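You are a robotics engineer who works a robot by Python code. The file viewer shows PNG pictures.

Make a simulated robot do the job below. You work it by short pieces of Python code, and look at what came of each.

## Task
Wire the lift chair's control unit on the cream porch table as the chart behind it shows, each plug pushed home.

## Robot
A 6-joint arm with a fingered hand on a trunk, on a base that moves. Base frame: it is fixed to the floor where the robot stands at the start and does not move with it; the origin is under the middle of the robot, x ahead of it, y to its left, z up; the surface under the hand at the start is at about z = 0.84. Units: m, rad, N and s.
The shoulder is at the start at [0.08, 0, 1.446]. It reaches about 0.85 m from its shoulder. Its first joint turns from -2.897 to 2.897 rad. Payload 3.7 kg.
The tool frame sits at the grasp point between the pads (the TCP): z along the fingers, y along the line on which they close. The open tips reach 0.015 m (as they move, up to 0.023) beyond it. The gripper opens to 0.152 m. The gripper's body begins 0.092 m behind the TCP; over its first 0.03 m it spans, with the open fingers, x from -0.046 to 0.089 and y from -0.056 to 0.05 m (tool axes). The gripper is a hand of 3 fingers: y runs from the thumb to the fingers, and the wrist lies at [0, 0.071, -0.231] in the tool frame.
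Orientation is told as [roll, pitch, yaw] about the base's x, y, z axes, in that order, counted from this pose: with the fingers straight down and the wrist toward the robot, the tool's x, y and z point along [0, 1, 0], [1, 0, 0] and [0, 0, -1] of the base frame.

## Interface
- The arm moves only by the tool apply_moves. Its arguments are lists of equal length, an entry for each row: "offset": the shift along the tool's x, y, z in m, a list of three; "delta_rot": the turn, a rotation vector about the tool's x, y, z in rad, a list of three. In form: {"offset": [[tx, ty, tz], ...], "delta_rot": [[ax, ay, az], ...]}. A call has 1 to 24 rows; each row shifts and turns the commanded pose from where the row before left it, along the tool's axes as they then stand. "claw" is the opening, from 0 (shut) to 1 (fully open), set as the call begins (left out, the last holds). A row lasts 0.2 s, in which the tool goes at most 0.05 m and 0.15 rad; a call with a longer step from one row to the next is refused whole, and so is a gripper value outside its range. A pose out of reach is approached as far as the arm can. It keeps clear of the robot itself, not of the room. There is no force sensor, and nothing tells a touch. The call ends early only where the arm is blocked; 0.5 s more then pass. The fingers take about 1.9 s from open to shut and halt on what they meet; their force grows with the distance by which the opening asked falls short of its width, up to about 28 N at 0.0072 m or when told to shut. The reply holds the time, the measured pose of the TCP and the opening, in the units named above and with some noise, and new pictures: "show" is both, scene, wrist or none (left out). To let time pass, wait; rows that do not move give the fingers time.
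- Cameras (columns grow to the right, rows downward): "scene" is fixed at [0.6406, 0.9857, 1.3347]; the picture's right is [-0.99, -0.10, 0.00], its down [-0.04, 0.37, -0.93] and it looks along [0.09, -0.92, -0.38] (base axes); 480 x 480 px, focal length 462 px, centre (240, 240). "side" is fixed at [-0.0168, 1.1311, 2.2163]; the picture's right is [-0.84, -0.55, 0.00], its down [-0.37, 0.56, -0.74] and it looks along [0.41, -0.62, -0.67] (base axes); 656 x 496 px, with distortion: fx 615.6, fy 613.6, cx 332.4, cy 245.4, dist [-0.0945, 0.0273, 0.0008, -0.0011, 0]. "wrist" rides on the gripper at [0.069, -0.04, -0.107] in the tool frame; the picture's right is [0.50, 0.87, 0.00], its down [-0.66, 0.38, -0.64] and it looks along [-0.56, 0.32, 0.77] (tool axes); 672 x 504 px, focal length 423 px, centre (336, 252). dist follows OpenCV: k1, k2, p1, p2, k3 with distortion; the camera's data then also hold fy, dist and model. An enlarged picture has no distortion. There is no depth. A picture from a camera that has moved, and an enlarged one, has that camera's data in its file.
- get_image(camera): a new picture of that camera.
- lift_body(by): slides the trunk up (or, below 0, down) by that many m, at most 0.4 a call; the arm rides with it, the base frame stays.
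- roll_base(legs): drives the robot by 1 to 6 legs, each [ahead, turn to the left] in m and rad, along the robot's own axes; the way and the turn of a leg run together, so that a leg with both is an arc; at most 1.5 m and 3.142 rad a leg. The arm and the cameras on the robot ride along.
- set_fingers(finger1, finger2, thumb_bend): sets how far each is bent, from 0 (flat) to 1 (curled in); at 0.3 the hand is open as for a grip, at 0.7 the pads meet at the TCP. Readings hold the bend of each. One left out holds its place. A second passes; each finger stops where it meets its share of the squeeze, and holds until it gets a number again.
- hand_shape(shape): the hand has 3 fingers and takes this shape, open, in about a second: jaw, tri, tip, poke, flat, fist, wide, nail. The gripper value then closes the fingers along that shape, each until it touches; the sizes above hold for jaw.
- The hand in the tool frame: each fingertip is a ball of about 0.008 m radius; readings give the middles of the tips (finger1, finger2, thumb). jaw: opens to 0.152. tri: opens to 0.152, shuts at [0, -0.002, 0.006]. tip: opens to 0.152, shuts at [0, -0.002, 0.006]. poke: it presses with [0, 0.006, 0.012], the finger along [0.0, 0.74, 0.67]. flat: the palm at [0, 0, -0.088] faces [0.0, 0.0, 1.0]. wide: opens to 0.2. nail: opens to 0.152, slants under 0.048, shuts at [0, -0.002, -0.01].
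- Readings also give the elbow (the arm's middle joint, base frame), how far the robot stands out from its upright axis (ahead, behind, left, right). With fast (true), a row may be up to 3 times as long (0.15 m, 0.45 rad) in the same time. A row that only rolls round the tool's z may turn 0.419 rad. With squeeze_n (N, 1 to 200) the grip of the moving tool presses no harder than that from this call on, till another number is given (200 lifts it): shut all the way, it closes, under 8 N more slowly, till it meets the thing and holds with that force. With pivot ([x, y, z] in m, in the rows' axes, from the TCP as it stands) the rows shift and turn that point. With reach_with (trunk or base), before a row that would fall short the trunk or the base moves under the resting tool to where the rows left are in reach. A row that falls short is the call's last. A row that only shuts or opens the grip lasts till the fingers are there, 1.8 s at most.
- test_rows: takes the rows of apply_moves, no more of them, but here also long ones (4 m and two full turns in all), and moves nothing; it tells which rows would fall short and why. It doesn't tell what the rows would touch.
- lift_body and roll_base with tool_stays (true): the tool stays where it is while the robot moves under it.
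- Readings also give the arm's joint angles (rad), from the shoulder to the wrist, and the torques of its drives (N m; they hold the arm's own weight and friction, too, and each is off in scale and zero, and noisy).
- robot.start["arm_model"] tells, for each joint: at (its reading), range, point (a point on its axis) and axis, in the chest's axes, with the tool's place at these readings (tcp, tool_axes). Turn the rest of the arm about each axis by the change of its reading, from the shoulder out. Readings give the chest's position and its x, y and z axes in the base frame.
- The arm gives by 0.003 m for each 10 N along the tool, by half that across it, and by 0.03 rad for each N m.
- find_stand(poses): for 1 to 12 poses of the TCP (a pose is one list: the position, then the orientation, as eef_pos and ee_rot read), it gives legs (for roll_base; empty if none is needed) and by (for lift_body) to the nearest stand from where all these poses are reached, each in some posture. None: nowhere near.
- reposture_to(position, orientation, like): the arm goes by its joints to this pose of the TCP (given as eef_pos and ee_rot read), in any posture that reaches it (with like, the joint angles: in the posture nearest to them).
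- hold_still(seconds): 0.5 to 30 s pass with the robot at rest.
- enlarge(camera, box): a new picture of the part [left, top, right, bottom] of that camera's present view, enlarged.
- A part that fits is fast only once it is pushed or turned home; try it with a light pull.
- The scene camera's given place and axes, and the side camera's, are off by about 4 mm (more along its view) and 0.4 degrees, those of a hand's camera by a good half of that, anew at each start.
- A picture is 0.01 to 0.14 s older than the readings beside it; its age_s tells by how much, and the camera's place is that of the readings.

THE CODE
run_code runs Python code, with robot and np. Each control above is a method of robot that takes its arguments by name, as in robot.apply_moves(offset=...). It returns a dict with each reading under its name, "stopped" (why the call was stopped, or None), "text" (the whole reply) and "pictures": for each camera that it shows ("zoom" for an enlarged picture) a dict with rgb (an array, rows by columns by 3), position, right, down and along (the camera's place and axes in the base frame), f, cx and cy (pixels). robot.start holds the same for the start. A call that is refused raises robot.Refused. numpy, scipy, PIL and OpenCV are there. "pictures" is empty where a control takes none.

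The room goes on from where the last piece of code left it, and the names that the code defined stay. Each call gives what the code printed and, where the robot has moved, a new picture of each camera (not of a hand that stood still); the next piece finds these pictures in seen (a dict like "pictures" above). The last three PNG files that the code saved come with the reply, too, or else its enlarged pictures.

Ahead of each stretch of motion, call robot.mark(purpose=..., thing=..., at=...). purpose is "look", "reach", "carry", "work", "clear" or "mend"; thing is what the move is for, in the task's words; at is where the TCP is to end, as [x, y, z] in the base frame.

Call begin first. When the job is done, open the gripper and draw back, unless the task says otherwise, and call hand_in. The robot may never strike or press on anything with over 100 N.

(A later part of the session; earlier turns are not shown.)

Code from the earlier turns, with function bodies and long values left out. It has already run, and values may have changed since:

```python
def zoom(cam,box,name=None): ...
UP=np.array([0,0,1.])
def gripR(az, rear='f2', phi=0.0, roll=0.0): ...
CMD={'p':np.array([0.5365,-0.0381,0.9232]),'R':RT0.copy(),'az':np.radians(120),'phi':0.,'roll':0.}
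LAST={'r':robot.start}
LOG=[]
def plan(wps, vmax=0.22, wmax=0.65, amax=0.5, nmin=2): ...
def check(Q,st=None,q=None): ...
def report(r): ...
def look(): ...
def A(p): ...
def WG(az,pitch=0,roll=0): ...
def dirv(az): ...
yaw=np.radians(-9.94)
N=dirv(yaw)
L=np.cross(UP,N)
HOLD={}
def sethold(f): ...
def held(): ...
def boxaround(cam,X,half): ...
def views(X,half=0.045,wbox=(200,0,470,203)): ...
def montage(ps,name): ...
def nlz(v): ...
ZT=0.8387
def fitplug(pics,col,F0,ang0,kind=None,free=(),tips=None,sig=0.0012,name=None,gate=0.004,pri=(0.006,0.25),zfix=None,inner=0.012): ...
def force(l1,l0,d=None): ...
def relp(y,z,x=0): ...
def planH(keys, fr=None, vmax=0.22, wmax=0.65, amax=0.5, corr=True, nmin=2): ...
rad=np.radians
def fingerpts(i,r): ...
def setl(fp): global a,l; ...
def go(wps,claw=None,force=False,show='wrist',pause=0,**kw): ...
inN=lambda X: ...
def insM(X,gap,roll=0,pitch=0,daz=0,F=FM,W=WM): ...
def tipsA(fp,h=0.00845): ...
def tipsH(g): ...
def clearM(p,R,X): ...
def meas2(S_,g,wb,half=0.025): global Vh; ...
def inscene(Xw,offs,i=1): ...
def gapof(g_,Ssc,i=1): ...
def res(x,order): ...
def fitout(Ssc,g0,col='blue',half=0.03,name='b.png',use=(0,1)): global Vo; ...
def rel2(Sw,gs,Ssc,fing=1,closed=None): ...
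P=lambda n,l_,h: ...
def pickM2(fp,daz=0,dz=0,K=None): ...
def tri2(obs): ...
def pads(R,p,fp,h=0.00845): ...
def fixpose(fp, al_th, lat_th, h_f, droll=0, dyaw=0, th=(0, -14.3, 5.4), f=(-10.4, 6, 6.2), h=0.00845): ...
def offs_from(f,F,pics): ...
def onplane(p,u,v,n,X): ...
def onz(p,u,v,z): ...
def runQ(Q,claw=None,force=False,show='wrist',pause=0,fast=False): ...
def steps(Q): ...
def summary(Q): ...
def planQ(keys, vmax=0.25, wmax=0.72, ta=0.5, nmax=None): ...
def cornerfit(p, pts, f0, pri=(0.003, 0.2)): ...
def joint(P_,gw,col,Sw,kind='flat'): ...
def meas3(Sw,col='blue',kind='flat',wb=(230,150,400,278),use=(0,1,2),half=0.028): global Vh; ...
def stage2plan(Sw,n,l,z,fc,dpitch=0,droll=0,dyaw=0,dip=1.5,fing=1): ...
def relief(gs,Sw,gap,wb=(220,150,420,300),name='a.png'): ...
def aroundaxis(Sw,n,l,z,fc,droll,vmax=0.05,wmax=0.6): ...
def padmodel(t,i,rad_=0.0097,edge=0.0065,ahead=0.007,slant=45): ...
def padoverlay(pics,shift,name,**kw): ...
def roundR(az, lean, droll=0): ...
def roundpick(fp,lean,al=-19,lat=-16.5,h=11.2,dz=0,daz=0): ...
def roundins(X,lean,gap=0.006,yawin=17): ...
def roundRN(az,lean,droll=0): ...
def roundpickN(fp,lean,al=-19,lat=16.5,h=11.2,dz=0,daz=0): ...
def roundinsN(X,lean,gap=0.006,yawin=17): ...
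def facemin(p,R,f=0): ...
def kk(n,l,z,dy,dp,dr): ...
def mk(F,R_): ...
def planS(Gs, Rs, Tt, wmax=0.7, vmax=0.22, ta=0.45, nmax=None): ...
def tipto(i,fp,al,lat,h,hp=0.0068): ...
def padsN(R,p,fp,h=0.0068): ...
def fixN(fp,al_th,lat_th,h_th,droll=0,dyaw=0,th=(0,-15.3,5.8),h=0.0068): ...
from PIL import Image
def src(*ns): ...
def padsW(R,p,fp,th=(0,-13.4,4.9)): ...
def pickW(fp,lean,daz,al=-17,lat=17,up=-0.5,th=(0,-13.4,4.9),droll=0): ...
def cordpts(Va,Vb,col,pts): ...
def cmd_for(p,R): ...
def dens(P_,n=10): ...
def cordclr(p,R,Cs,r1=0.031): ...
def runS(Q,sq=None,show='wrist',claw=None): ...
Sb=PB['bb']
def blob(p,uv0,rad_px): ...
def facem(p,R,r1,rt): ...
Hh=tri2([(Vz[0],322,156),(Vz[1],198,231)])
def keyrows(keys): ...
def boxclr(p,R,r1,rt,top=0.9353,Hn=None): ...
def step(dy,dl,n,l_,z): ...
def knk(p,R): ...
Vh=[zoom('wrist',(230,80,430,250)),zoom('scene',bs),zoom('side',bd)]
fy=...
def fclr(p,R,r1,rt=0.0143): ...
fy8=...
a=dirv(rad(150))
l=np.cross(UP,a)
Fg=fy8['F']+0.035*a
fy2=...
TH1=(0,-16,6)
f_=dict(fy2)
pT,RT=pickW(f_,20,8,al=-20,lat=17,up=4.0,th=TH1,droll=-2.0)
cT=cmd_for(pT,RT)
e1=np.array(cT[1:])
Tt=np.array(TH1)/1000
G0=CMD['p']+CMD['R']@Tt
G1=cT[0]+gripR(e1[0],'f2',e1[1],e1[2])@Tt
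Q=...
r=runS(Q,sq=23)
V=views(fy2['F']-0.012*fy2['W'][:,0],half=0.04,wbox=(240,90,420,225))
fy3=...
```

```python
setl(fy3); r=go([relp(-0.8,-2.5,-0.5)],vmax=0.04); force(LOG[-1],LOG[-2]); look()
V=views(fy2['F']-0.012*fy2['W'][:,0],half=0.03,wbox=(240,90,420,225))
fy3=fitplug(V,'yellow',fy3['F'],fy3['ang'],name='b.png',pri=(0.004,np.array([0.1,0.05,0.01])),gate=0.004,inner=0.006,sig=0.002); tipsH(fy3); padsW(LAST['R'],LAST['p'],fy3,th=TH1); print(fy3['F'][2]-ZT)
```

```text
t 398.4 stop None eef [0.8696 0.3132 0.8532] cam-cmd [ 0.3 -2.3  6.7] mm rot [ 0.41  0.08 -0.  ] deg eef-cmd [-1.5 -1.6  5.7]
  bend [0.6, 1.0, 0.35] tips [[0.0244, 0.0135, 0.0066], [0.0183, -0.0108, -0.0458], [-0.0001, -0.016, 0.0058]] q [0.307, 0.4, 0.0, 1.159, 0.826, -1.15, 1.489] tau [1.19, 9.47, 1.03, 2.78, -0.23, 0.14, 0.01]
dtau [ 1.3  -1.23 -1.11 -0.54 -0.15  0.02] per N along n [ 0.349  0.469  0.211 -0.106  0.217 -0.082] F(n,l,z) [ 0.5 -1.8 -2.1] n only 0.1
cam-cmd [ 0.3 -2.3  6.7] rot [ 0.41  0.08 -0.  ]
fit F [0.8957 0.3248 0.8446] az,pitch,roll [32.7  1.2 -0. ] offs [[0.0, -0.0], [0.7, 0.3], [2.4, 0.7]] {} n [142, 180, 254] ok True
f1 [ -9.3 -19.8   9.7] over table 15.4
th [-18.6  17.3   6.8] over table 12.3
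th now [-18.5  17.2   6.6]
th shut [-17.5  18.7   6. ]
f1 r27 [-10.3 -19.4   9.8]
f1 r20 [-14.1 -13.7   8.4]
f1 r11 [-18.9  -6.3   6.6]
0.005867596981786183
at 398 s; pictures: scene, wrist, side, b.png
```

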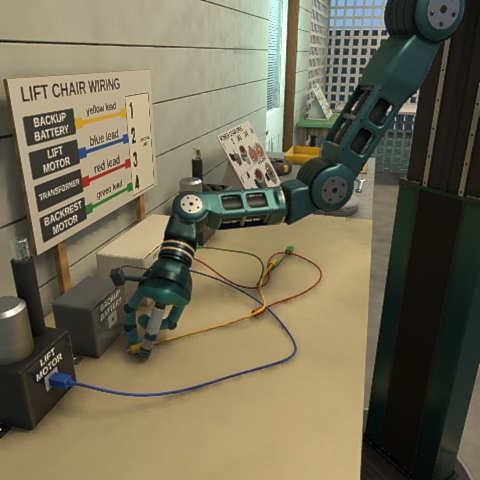

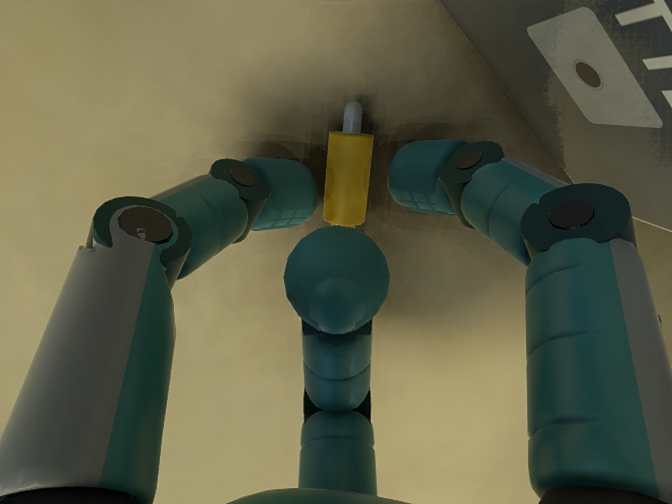

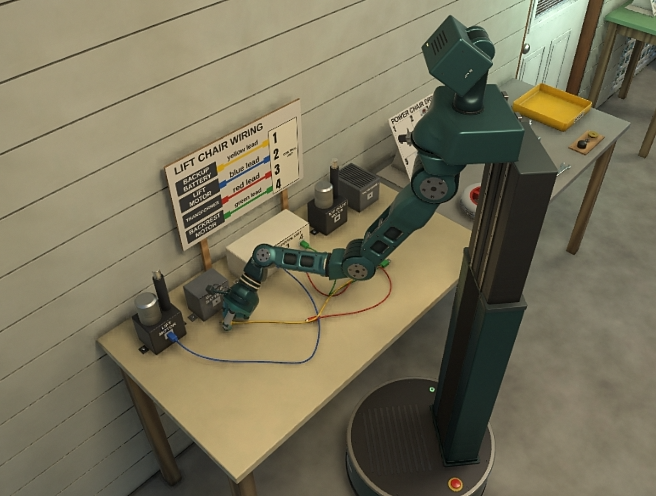

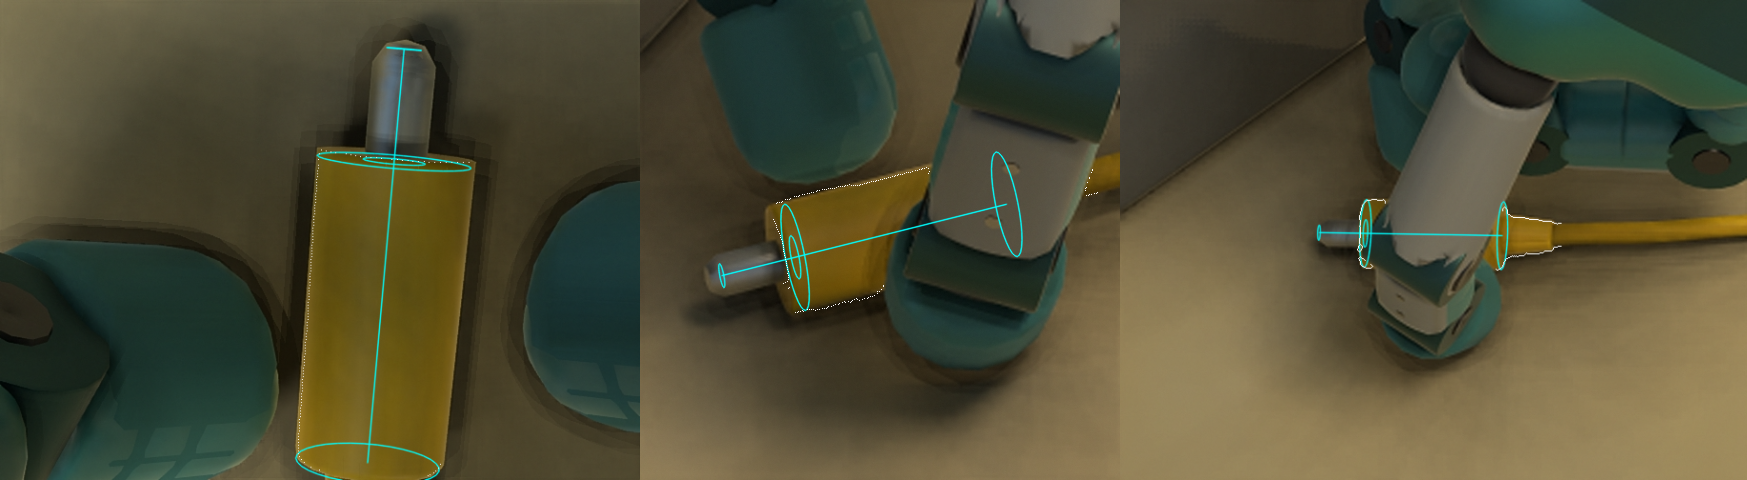

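```python
r=go([relp(0,2.4,0)],vmax=0.04); force(LOG[-1],LOG[-3])
r=robot.set_fingers(finger1=0.72); report(r); look(); force(LOG[-1],LOG[-4])
V=views(fy2['F']-0.012*fy2['W'][:,0],half=0.03,wbox=(240,90,420,225))
fy8=fitplug(V,'yellow',fy3['F']+0.004*l,fy3['ang']-[0.1,0,0],name='b.png',pri=(0.005,np.array([0.2,0.2,0.01])),gate=0.004,inner=0.006,sig=0.002); tipsH(fy8); print(fy8['F'][2]-ZT,nlz(fy8['tip']-Hh))
```

```text
t 399.5 stop None eef [0.8698 0.3118 0.8542] cam-cmd [ 0.4 -2.6  5.8] mm rot [ 0.48  0.12 -0.05] deg eef-cmd [-1.3 -3.   4.3]
  bend [0.6, 1.0, 0.35] tips [[0.0244, 0.0135, 0.0066], [0.0183, -0.0108, -0.0458], [0.0002, -0.0172, 0.0057]] q [0.309, 0.396, 0.0, 1.166, 0.824, -1.154, 1.491] tau [-0.21, 9.89, 0.99, 3.41, 0.01, 0.13, 0.06]
dtau [-0.1  -0.81 -0.48 -0.3  -0.16  0.07] per N along n [ 0.347  0.47   0.211 -0.106  0.217 -0.082] F(n,l,z) [-0.1 -0.8 -1.4] n only -0.4
t 400.7 stop None eef [0.8712 0.3105 0.8546] eef-cmd [ 0.1 -4.3  4.7]
  bend [0.69, 1.0, 0.35] tips [[0.0092, 0.0054, 0.0053], [0.0183, -0.0108, -0.0458], [0.0001, -0.0183, 0.0067]] q [0.309, 0.396, 0.0, 1.166, 0.822, -1.154, 1.491] tau [-1.33, 9.25, 1.1, 3.87, 0.22, -0.03, 0.2]
cam-cmd [ 0.8 -2.7  5.7] rot [ 0.3   0.03 -0.22]
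dtau [-1.22 -1.45 -0.02 -0.09 -0.32  0.21] per N along n [ 0.347  0.47   0.211 -0.106  0.217 -0.082] F(n,l,z) [-1.4 -0.5 -0.7] n only -1.5
fit F [0.8927 0.3268 0.8448] az,pitch,roll [26.4 -0.7 -0. ] offs [[0.0, -0.0], [0.5, 0.6], [0.6, 0.8]] {} n [131, 166, 193] ok True
f1 [-16.9 -12.    7.9] over table 14.1
th [-17.4  13.4   6.9] over table 13.1
0.0060667647409288206 [-40.1836  26.9784 -43.4426]
at 401 s; pictures: scene, wrist, side, b.png
```

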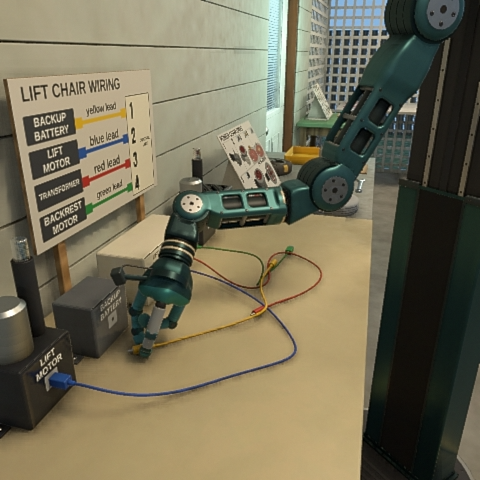

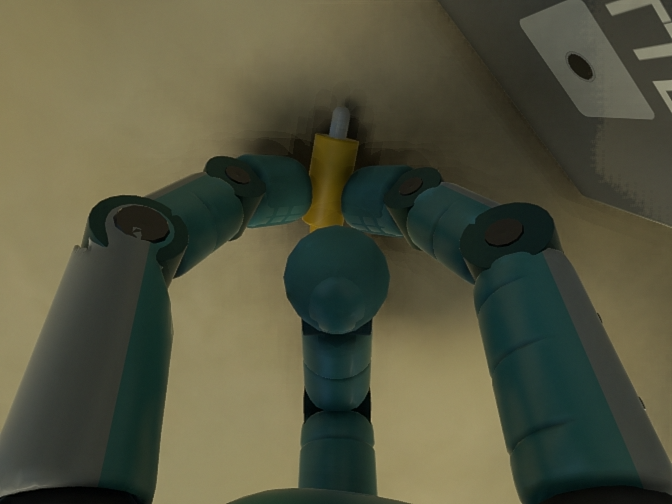

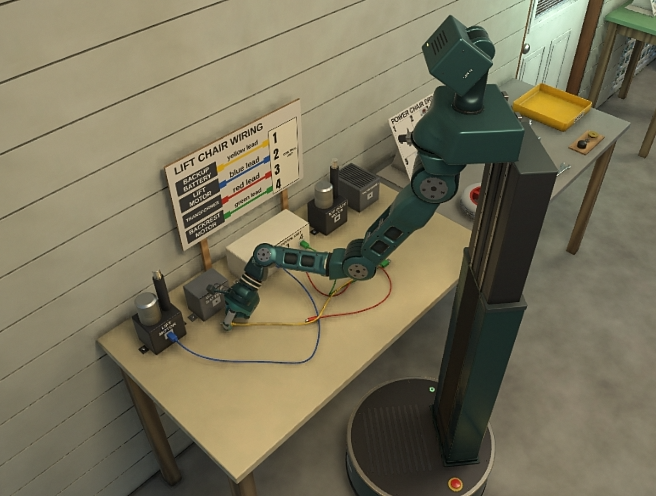

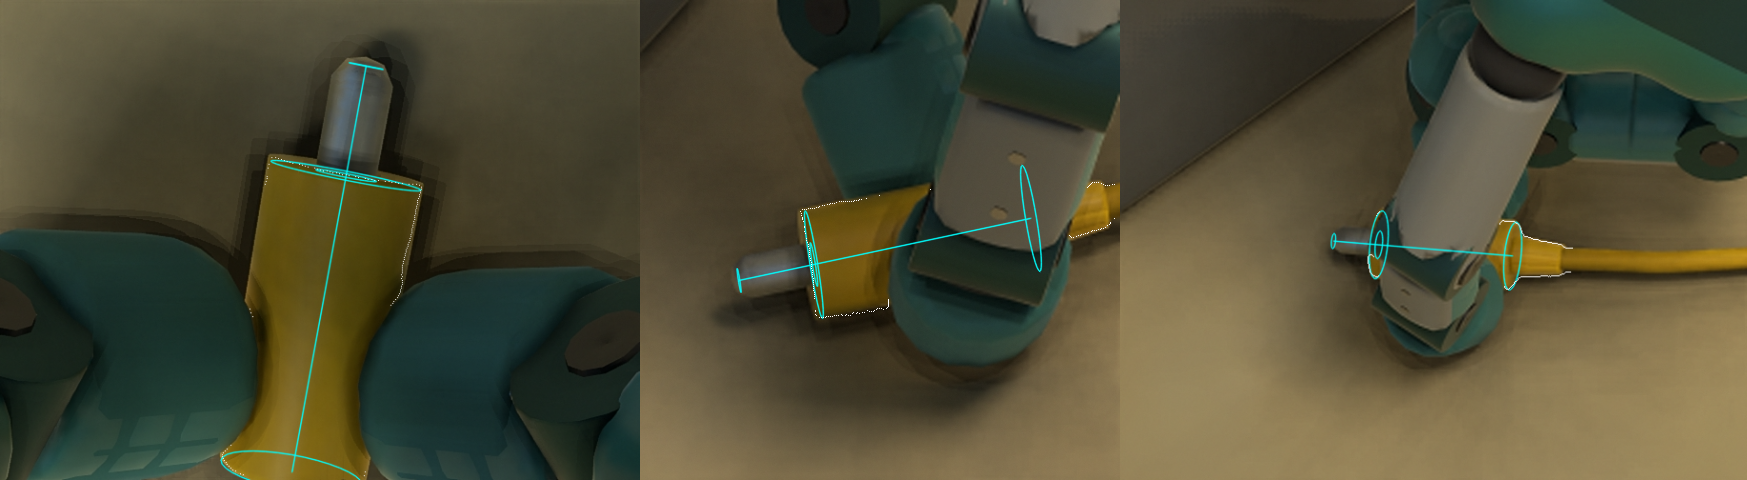

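```python
f_=dict(fy8); f_['F']=fy8['F']+0.001*UP; sethold(f_); HY4=dict(HOLD)
Tt=HOLD['F']+HOLD['W'][:,0]*HOLD['pin']; cs=A(Vh[1])['position']; cd=A(Vh[2])['position']
def vis(X,p,R,cam,rt=0.018):
    P1=p+fingerpts(2,rt)@R.T; d=(cam-X)/np.linalg.norm(cam-X); v=P1-X; return round(float((np.linalg.norm(v-np.outer(v@d,d),axis=1).min()-0.0102)*1000),1)
for daz in (0,5,10,15):
  for pi in (0,5,10):
    R=WG(yaw+rad(daz),rad(pi),0)@HOLD['W'].T; X=Hh-0.007*N; p=X-R@Tt
    print(daz,pi,'scene',vis(X,p,R,cs),'side',vis(X,p,R,cd),'lens n',round(((p+R@[0.069,-0.04,-0.107]-Hh)@N)*1000),'clr',fclr(p,R,0.0107,0.018),'at 5 in',fclr(p+0.012*N,R,0.0107,0.018))
```

```text
0 0 scene -2.1 side 1.3 lens n -8 clr [18.4, 23.4] at 5 in [6.4, 11.4]
0 5 scene -0.2 side -6.2 lens n -20 clr [20.5, 23.9] at 5 in [8.5, 11.9]
0 10 scene 2.0 side -6.5 lens n -32 clr [22.3, 24.2] at 5 in [10.3, 12.2]
5 0 scene 1.4 side -2.2 lens n -9 clr [15.7, 24.6] at 5 in [3.7, 12.6]
5 5 scene 3.2 side -9.3 lens n -21 clr [18.2, 25.1] at 5 in [6.2, 13.1]
5 10 scene 5.3 side -4.1 lens n -33 clr [20.2, 25.4] at 5 in [8.2, 13.4]
10 0 scene 4.8 side -5.8 lens n -10 clr [12.0, 25.6] at 5 in [0.0, 13.6]
10 5 scene 6.5 side -7.9 lens n -21 clr [15.8, 26.1] at 5 in [3.8, 14.1]
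10 10 scene 8.5 side -1.6 lens n -33 clr [17.7, 26.3] at 5 in [5.7, 14.3]
15 0 scene 8.1 side -7.8 lens n -10 clr [8.2, 26.4] at 5 in [-3.8, 14.4]
15 5 scene 9.8 side -4.6 lens n -22 clr [13.1, 26.8] at 5 in [1.1, 14.8]
15 10 scene 11.7 side 1.0 lens n -33 clr [15.1, 27.1] at 5 in [3.1, 15.1]
at 401 s; pictures: none, as the robot has not moved
```

```python
dc=np.array([-0.0009,0.0011,0.0022]); T0=f_['F']+0.0094*f_['W'][:,0]; X=Hh-0.0075*N-0.001*L+dc
keys=[(T0+0.25*(X-T0)+0.008*UP,rad(20),rad(2),0),(X,yaw+rad(3),rad(6),0)]
Q=planH(keys,corr=True,wmax=0.6,vmax=0.09); dp=LAST['p']-CMD['p']; print(len(Q),check(Q),[fclr(k[:3]+dp,gripR(k[3],'f2',k[4],k[5]),0.0107,0.018) for k in Q])
bz=boxaround('scene',Sb-0.008*N,0.011)
robot.mark(purpose='carry',thing='yellow lead plug to the backup battery',at=[float(x) for x in Q[-1][:3]])
r=runS(Q)
Vz=[zoom('wrist',(280,70,400,160)),zoom('scene',bz)]
def stretch(p):
    im=p['rgb'].astype('f4'); return np.clip((im-im.min())/(np.percentile(im,99.5)-im.min())*255,0,255).astype('u1')
Image.fromarray(stretch(Vz[0])).save('a.png'); Image.fromarray(stretch(Vz[1])).save('b.png')
```

```text
6 {'n': 6, 'margin': 0.744, 'err': 0.0, 'jump': 0.19, 'q': array([ 0.16,  0.3 ,  1.41,  0.27, -0.77,  2.26])} [[23.7, 57.0], [23.5, 50.0], [23.9, 43.5], [24.1, 37.0], [22.3, 30.2], [21.2, 26.4]]
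t 402.3 stop None eef [0.8904 0.2994 0.8923] cam-cmd [ 2.8 -3.3  3.8] mm rot [0.32 0.18 0.07] deg eef-cmd [-0.6 -2.5  2. ]
  bend [0.73, 1.0, 0.67] tips [[0.0006, 0.0006, 0.0032], [0.0183, -0.0108, -0.0458], [0.0006, -0.0161, 0.0056]] q [0.164, 0.288, 0.0, 1.433, 0.279, -0.789, 2.26] tau [-1.12, 10.58, 0.63, 6.17, -0.07, 0.9, -0.05]
at 402 s; pictures: scene, wrist, side, a.png, b.png
```

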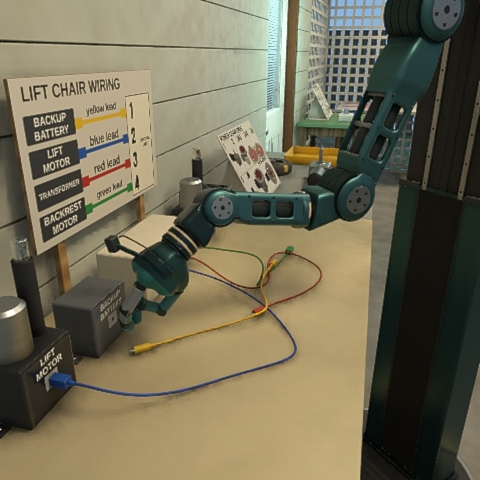

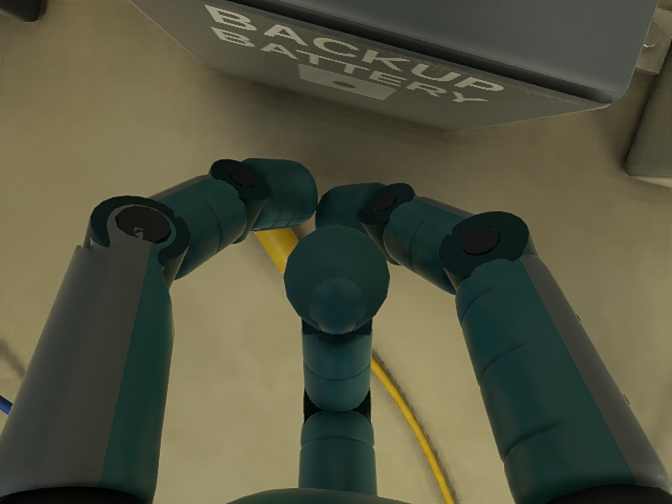

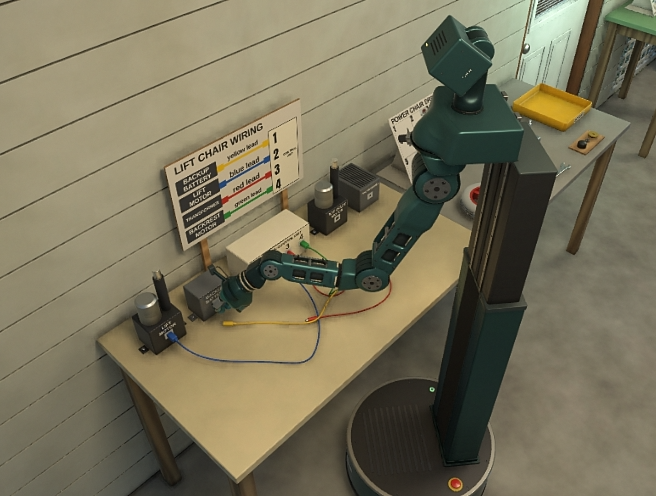

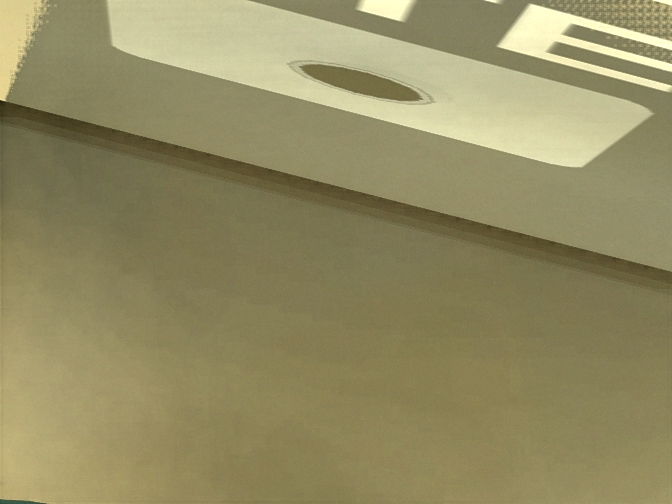

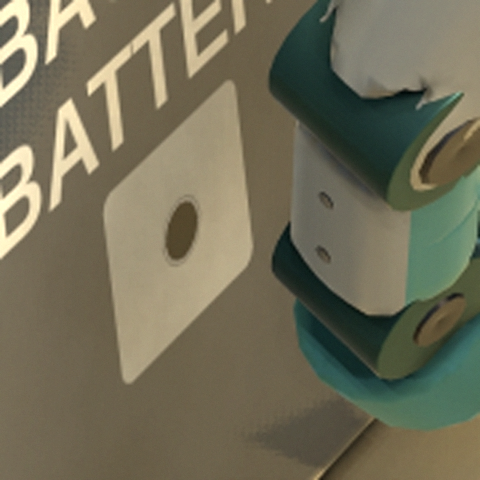

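```python
V=views(fy8['F']-0.012*fy8['W'][:,0],half=0.04,wbox=(200,140,420,305))
fy=fitplug(V[1:],'yellow',fy8['F'],fy8['ang'],name='b.png',pri=(0.006,np.array([0.2,0.05,0.01])),gate=0.005,inner=0.008,sig=0.002); print(nlz(fy['F']-fy8['F']).round(1),fy['F'][2]-ZT)
Xt=LAST['p']+LAST['R']@np.array([0,-0.008,0])
Vt=[zoom('wrist',(200,135,440,315)),zoom('scene',boxaround('scene',Xt,0.035)),zoom('side',boxaround('side',Xt,0.035))]
montage([dict(rgb=stretch(p)) for p in Vt],'a.png')
```

```text
fit F [0.8916 0.3282 0.8458] az,pitch,roll [32.1 -0.7 -0. ] offs [[-0.0, 0.0], [-0.2, 0.6]] {} n [131, 164] ok True
[-1.3  1.1  1. ] 0.007053238199065115
at 402 s; pictures: b.png, a.png
```

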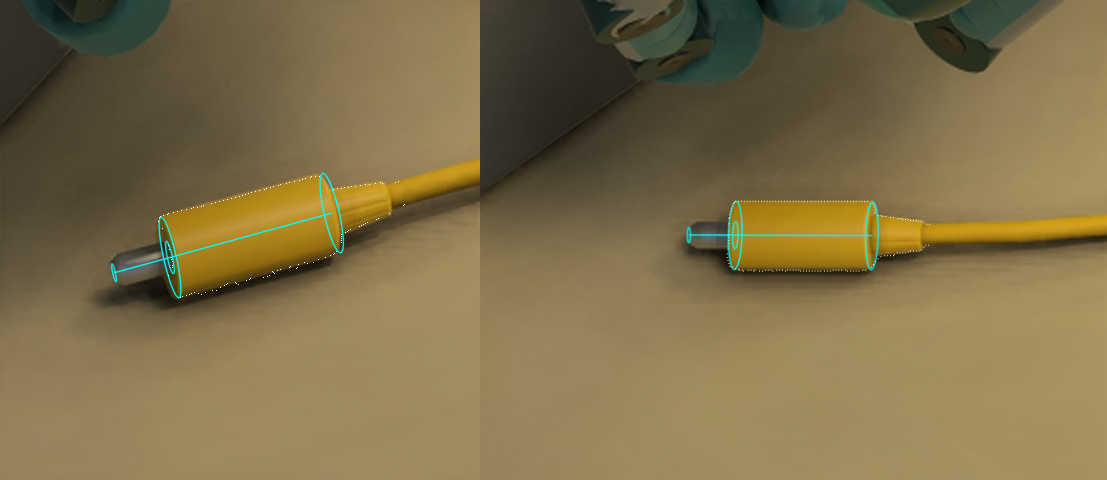

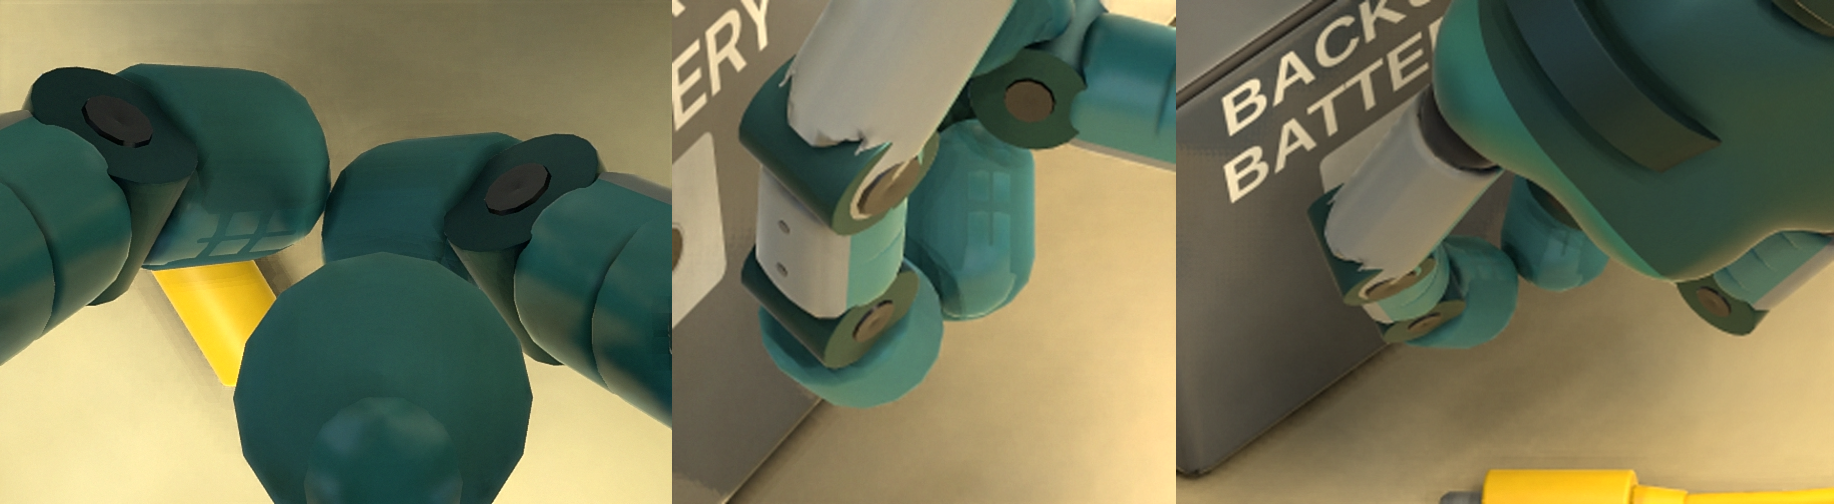

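```python
TH1=(0,-16,5.8)
f_=dict(fy); f_['ang']=np.array([fy['ang'][0],0,0]); f_['W']=WG(*f_['ang']); f_['F']=fy['F'].copy(); f_['F'][2]=ZT+0.0068
pT,RT=pickW(f_,26,7,al=-20.5,lat=17,up=5.5,th=TH1,droll=0.5); print(fclr(pT,RT,0.027)); padsW(RT,pT,f_,th=TH1)
robot.mark(purpose='mend',thing='yellow lead plug left on the table',at=[float(x) for x in pT])
LAST['p']=CMD['p']+np.array([0.0006,-0.0026,0.0033]); cT=cmd_for(pT,RT); e0=np.array([CMD['az'],CMD['phi'],CMD['roll']]); e1=np.array(cT[1:])
Q=plan([(0.3*CMD['p']+0.7*cT[0]+0.022*UP,)+tuple(e0+0.6*(e1-e0)),(cT[0]+0.019*UP,)+tuple(e1)],vmax=0.08,wmax=0.6); print(check(Q))
r=runS(Q,sq=200); r=robot.set_fingers(finger1=0.605); report(r); look()
V=views(fy['F']-0.012*fy['W'][:,0],half=0.04,wbox=(240,90,420,225))
fy2=fitplug(V,'yellow',fy['F'],fy['ang'],name='b.png',pri=(0.004,np.array([0.1,0.05,0.01])),gate=0.004,inner=0.006,sig=0.002); tipsH(fy2); print(fy2['F'][2]-ZT)
```

```text
[25.1, 65.5]
th now [-20.5  17.    5.5]
th shut [-19.3  18.5   4.9]
f1 r27 [-13.3 -19.8   8.5]
f1 r20 [-16.8 -14.    6.8]
f1 r11 [-21.3  -6.5   4.6]
{'n': 6, 'margin': 0.844, 'err': 0.0, 'jump': 0.17, 'q': array([ 0.31,  0.32,  1.29,  0.86, -1.1 ,  1.48])}
t 404.0 stop None eef [0.8629 0.3149 0.8699] cam-cmd [ 0.8 -1.4  3.2] mm rot [0.12 0.16 0.36] deg eef-cmd [-1.7 -2.5  1.2]
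  bend [0.73, 1.0, 0.67] tips [[0.0006, 0.0006, 0.0032], [0.0183, -0.0108, -0.0458], [0.0006, -0.0161, 0.0056]] q [0.309, 0.307, 0.0, 1.321, 0.864, -1.117, 1.491] tau [0.11, 11.14, 1.45, 5.24, 0.65, 0.31, -0.08]
t 404.9 stop None eef [0.8628 0.3147 0.8699] eef-cmd [-1.8 -2.7  1.2]
  bend [0.6, 1.0, 0.67] tips [[0.0228, 0.0132, 0.0065], [0.0183, -0.0108, -0.0458], [0.0006, -0.0161, 0.0056]] q [0.309, 0.307, 0.0, 1.321, 0.862, -1.119, 1.492] tau [-0.23, 10.43, 0.9, 5.85, 0.47, 0.37, -0.03]
cam-cmd [ 0.7 -1.6  3.2] rot [0.08 0.22 0.31]
fit F [0.8914 0.3283 0.846 ] az,pitch,roll [33.2 -0.3 -0. ] offs [[-0.0, -0.0], [0.1, -0.2], [-0.0, 0.3]] {} n [140, 185, 258] ok True
f1 [-13.2 -18.3  26.5] over table 33.8
th [-19.2  17.9  24.3] over table 31.6
0.007294871058738495
at 405 s; pictures: scene, wrist, side, b.png
```

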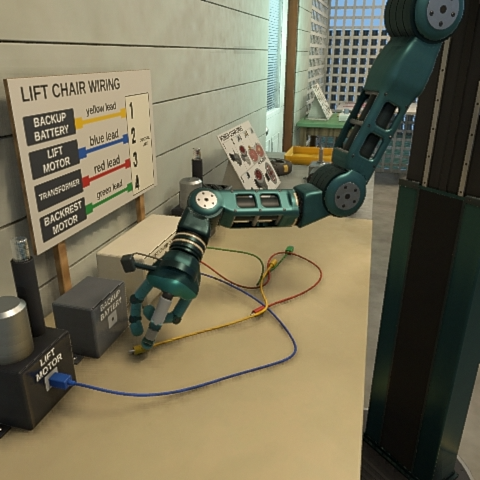

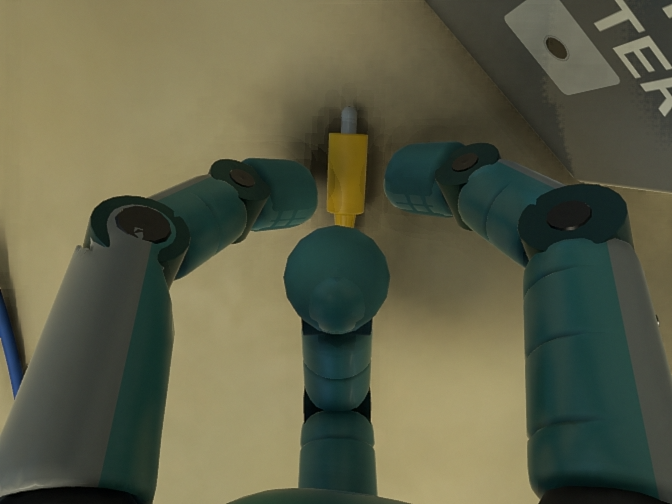

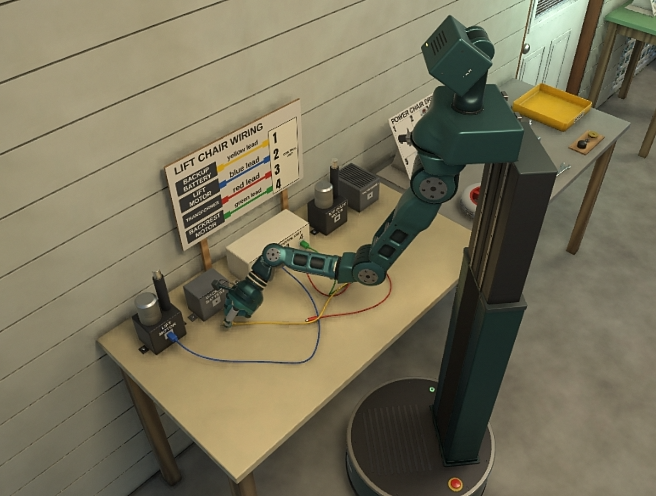

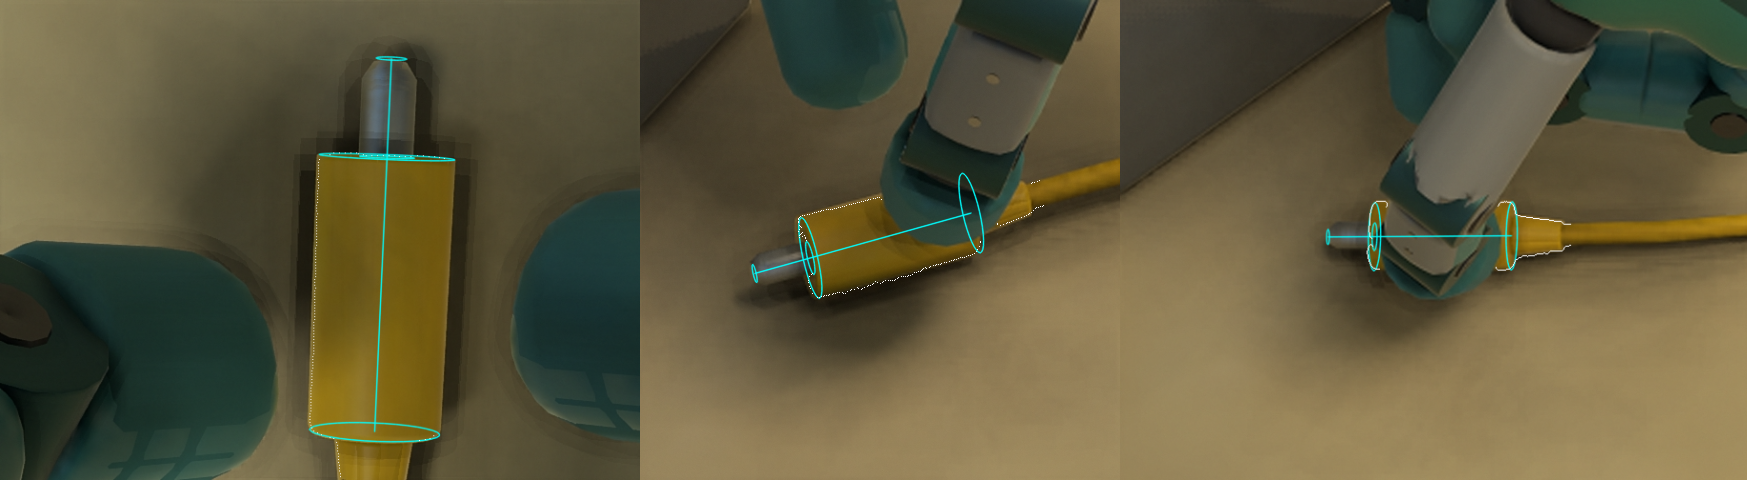

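```python
setl(fy2); r=go([relp(-1.2,-12,-1.2),relp(-1.4,-21.8,-1.6)],vmax=0.04); force(LOG[-1],LOG[-2]); tipsH(fy2)
r=robot.set_fingers(finger1=0.72); report(r); look(); force(LOG[-1],LOG[-3])
V=views(fy2['F']-0.012*fy2['W'][:,0],half=0.04,wbox=(240,90,420,225))
fy8=fitplug(V,'yellow',fy2['F']+0.004*l,fy2['ang']-[0.12,0,0],name='b.png',pri=(0.005,np.array([0.2,0.2,0.01])),gate=0.004,inner=0.006,sig=0.002); tipsH(fy8); print(fy8['F'][2]-ZT,nlz(fy8['tip']-Hh))
```

```text
t 406.0 stop None eef [0.8636 0.3119 0.8528] cam-cmd [ 0.7 -3.5  6.9] mm rot [ 0.31 -0.02  0.3 ] deg eef-cmd [-0.5 -3.5  5.9]
  bend [0.6, 1.0, 0.67] tips [[0.0247, 0.0142, 0.0057], [0.0183, -0.0108, -0.0458], [0.0002, -0.0159, 0.0047]] q [0.316, 0.309, 0.0, 1.246, 0.897, -1.075, 1.421] tau [0.56, 9.81, 0.82, 3.98, 0.22, 0.23, 0.0]
dtau [ 0.79 -0.62 -1.87 -0.25 -0.14  0.03] per N along n [ 0.346  0.472  0.201 -0.096  0.218 -0.081] F(n,l,z) [ 0.9  0.8 -3.9] n only -0.3
f1 [-15.1 -23.1   9.7] over table 17.0
th [-22.5  14.9   6.8] over table 14.2
t 407.2 stop None eef [0.8658 0.3116 0.8532] eef-cmd [ 1.7 -3.8  6.3]
  bend [0.68, 1.0, 0.35] tips [[0.0084, 0.0051, 0.0073], [0.0183, -0.0108, -0.0458], [0.0004, -0.0183, 0.0077]] q [0.316, 0.309, 0.0, 1.25, 0.894, -1.072, 1.421] tau [-2.53, 6.0, 0.65, 2.51, 0.27, -0.5, 0.59]
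cam-cmd [ 2.3 -4.1  8.4] rot [ 0.26 -0.41  0.2 ]
dtau [-2.3  -4.43 -3.34 -0.2  -0.87  0.62] per N along n [ 0.346  0.471  0.2   -0.097  0.218 -0.081] F(n,l,z) [-1.5  3.3 -9.3] n only -4.8
fit F [0.8907 0.3273 0.8468] az,pitch,roll [24.3  1.7 -0. ] offs [[-0.0, -0.0], [-0.2, -1.3], [0.1, -0.5]] {} n [142, 225, 235] ok True
f1 [-19.6 -11.7   4.9] over table 12.5
th [-19.8  13.    6. ] over table 13.5
0.008127337255255496 [-42.0195  26.8248 -40.9949]
at 408 s; pictures: scene, wrist, side, b.png
```

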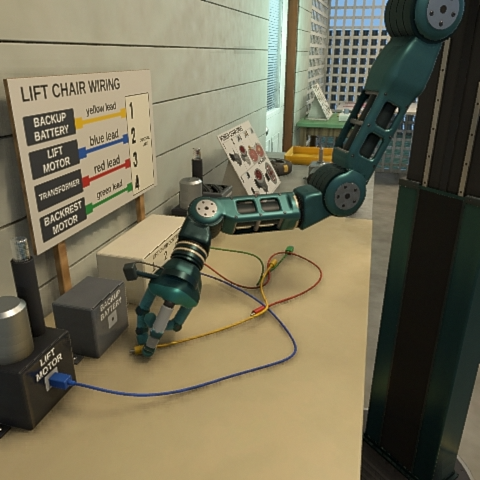

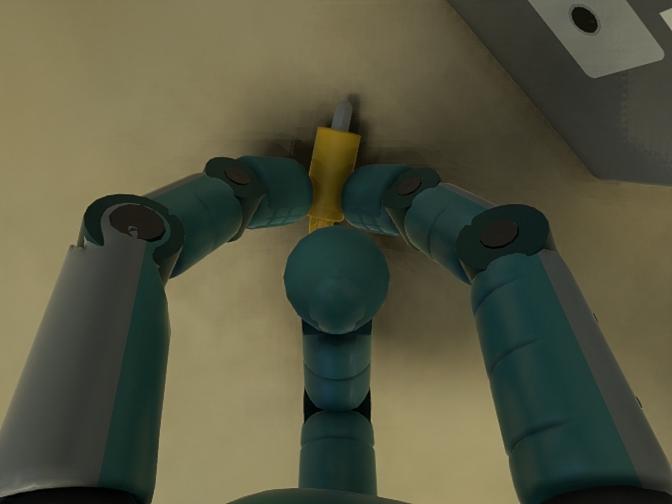

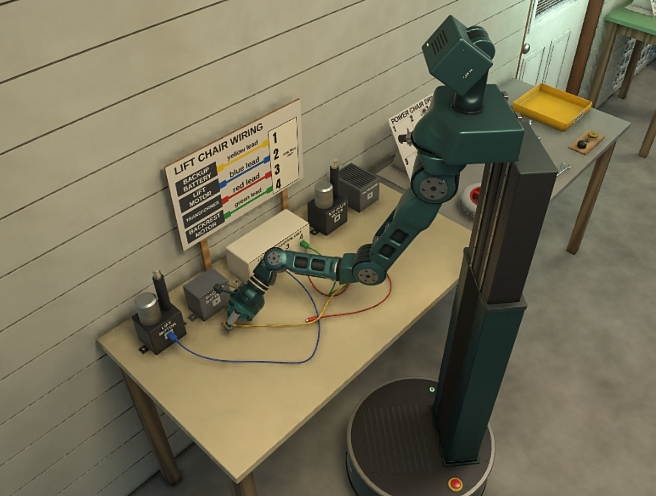

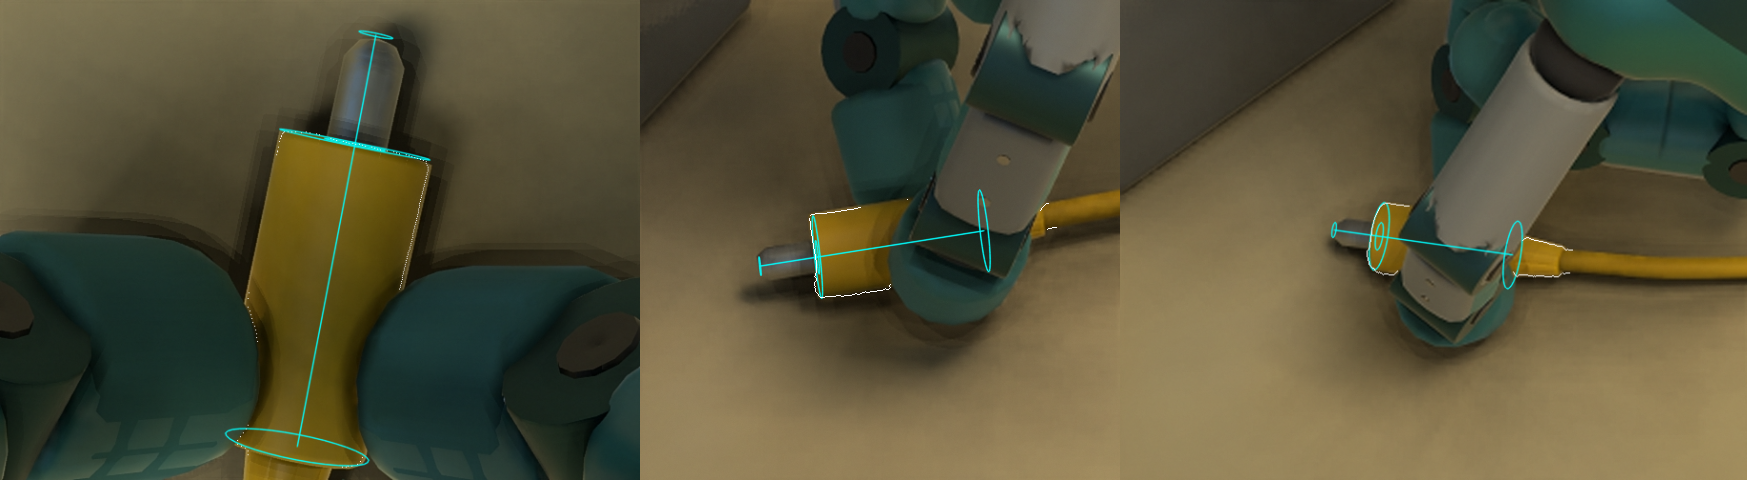

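```python
robot.mark(purpose='carry',thing='yellow lead plug to the backup battery',at=[float(x) for x in Hh-0.03*N+0.008*UP])
sethold(fy8); Q=plan([relp(0,12,0)],vmax=0.05,amax=0.3); r=runS(Q)
F_,an=held(); V=views(F_-0.012*WG(*an)[:,0],half=0.04,wbox=(240,90,420,225))
fy9=fitplug(V,'yellow',F_,an,name='b.png',pri=(0.005,np.array([0.2,0.2,0.01])),gate=0.004,inner=0.006,sig=0.002); tipsH(fy9); print(fy9['F'][2]-ZT)
```

```text
t 408.8 stop None eef [0.8626 0.3109 0.8629] cam-cmd [ 0.5 -3.6  4.8] mm rot [0.11 0.13 0.26] deg eef-cmd [-1.5 -4.5  4. ]
  bend [0.68, 1.0, 0.35] tips [[0.0091, 0.0049, 0.0091], [0.0183, -0.0108, -0.0458], [-0.0007, -0.0181, 0.0058]] q [0.316, 0.304, 0.0, 1.295, 0.876, -1.103, 1.461] tau [-0.16, 11.43, 0.98, 5.97, 0.48, 0.23, 0.09]
fit F [0.8888 0.3287 0.8537] az,pitch,roll [25.1  0.7  0.1] offs [[-0.0, -0.0], [-0.4, -1.6], [0.3, -0.7]] {} n [151, 234, 231] ok True
f1 [-18.7 -12.3   4.7] over table 19.5
th [-21.9  12.4   8.3] over table 23.1
0.015046557511144254
at 409 s; pictures: scene, wrist, side, b.png
```

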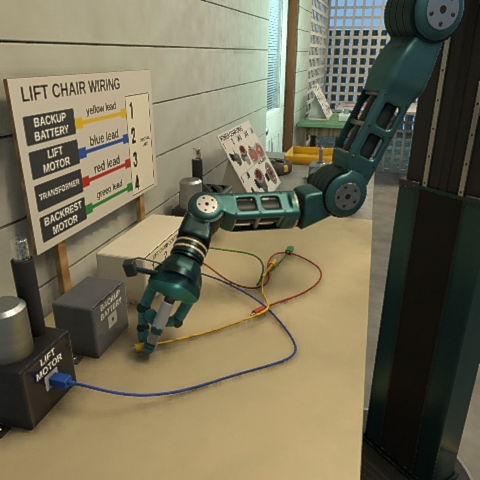

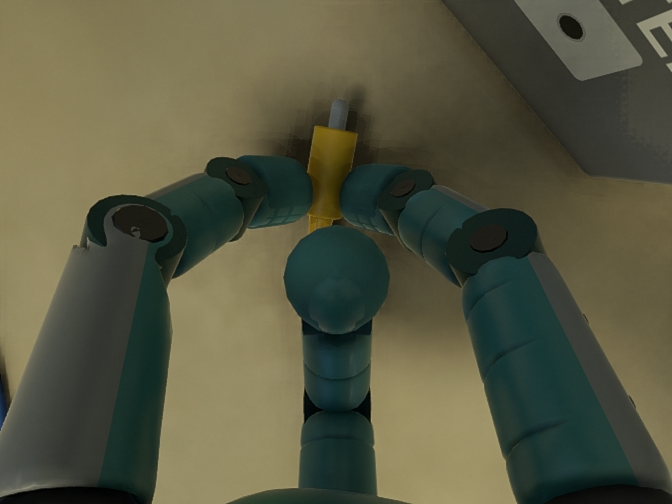

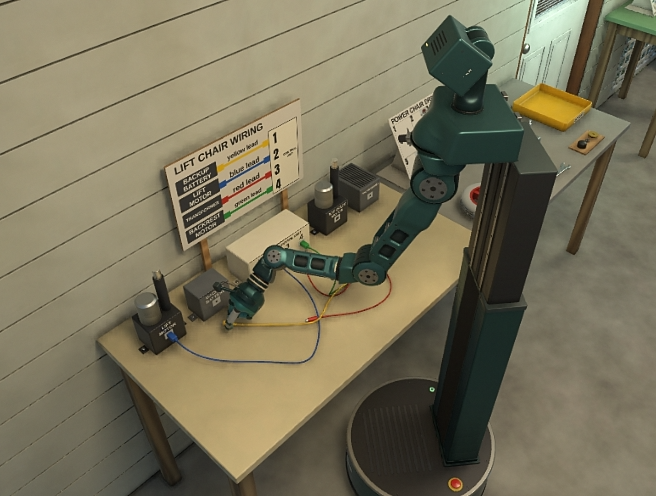

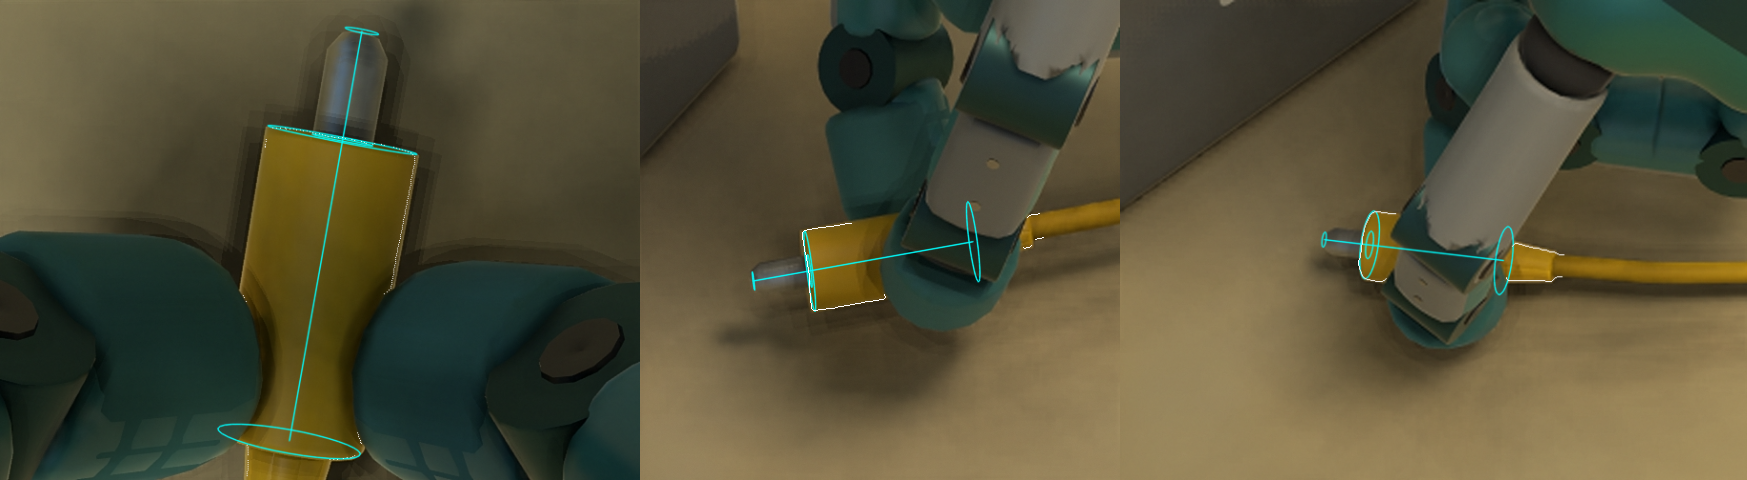

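```python
sethold(fy9); HY4=dict(HOLD); Tt=HOLD['F']+HOLD['W'][:,0]*HOLD['pin']
X=Hh-0.0065*N-0.001*L+0.001*UP+np.array([-0.001,0,0.001]); T0=fy9['tip']
Q=planH([(T0+0.45*(X-T0)+0.005*UP,rad(10),rad(1),0),(X,yaw+rad(1),rad(2),0)],corr=True,wmax=0.6,vmax=0.09); dp=LAST['p']-CMD['p']
k=Q[-1]; Rk=gripR(k[3],'f2',k[4],k[5]); print(len(Q),check(Q),fclr(k[:3]+dp,Rk,0.0107,0.018),vis(X,k[:3]+dp,Rk,cs))
r=runS(Q)
Vz=[zoom('wrist',(280,70,400,160)),zoom('scene',bz)]
Image.fromarray(stretch(Vz[0])).save('a.png'); Image.fromarray(stretch(Vz[1])).save('b.png')
```

```text
6 {'n': 6, 'margin': 0.677, 'err': 0.0, 'jump': 0.19, 'q': array([ 0.16,  0.28,  1.44,  0.25, -0.75,  2.33])} [24.2, 27.7] 4.2
t 410.4 stop None eef [0.8886 0.2984 0.8969] cam-cmd [ 0.5 -3.9  3.6] mm rot [-0.08  0.11 -0.18] deg eef-cmd [-0.4 -3.8  2.7]
  bend [0.68, 1.0, 0.35] tips [[0.0091, 0.0049, 0.0091], [0.0183, -0.0108, -0.0458], [0.0003, -0.0174, 0.005]] q [0.155, 0.271, 0.0, 1.466, 0.239, -0.77, 2.337] tau [-1.15, 10.85, 1.04, 5.87, -0.14, 0.98, 0.07]
at 410 s; pictures: scene, wrist, side, a.png, b.png
```

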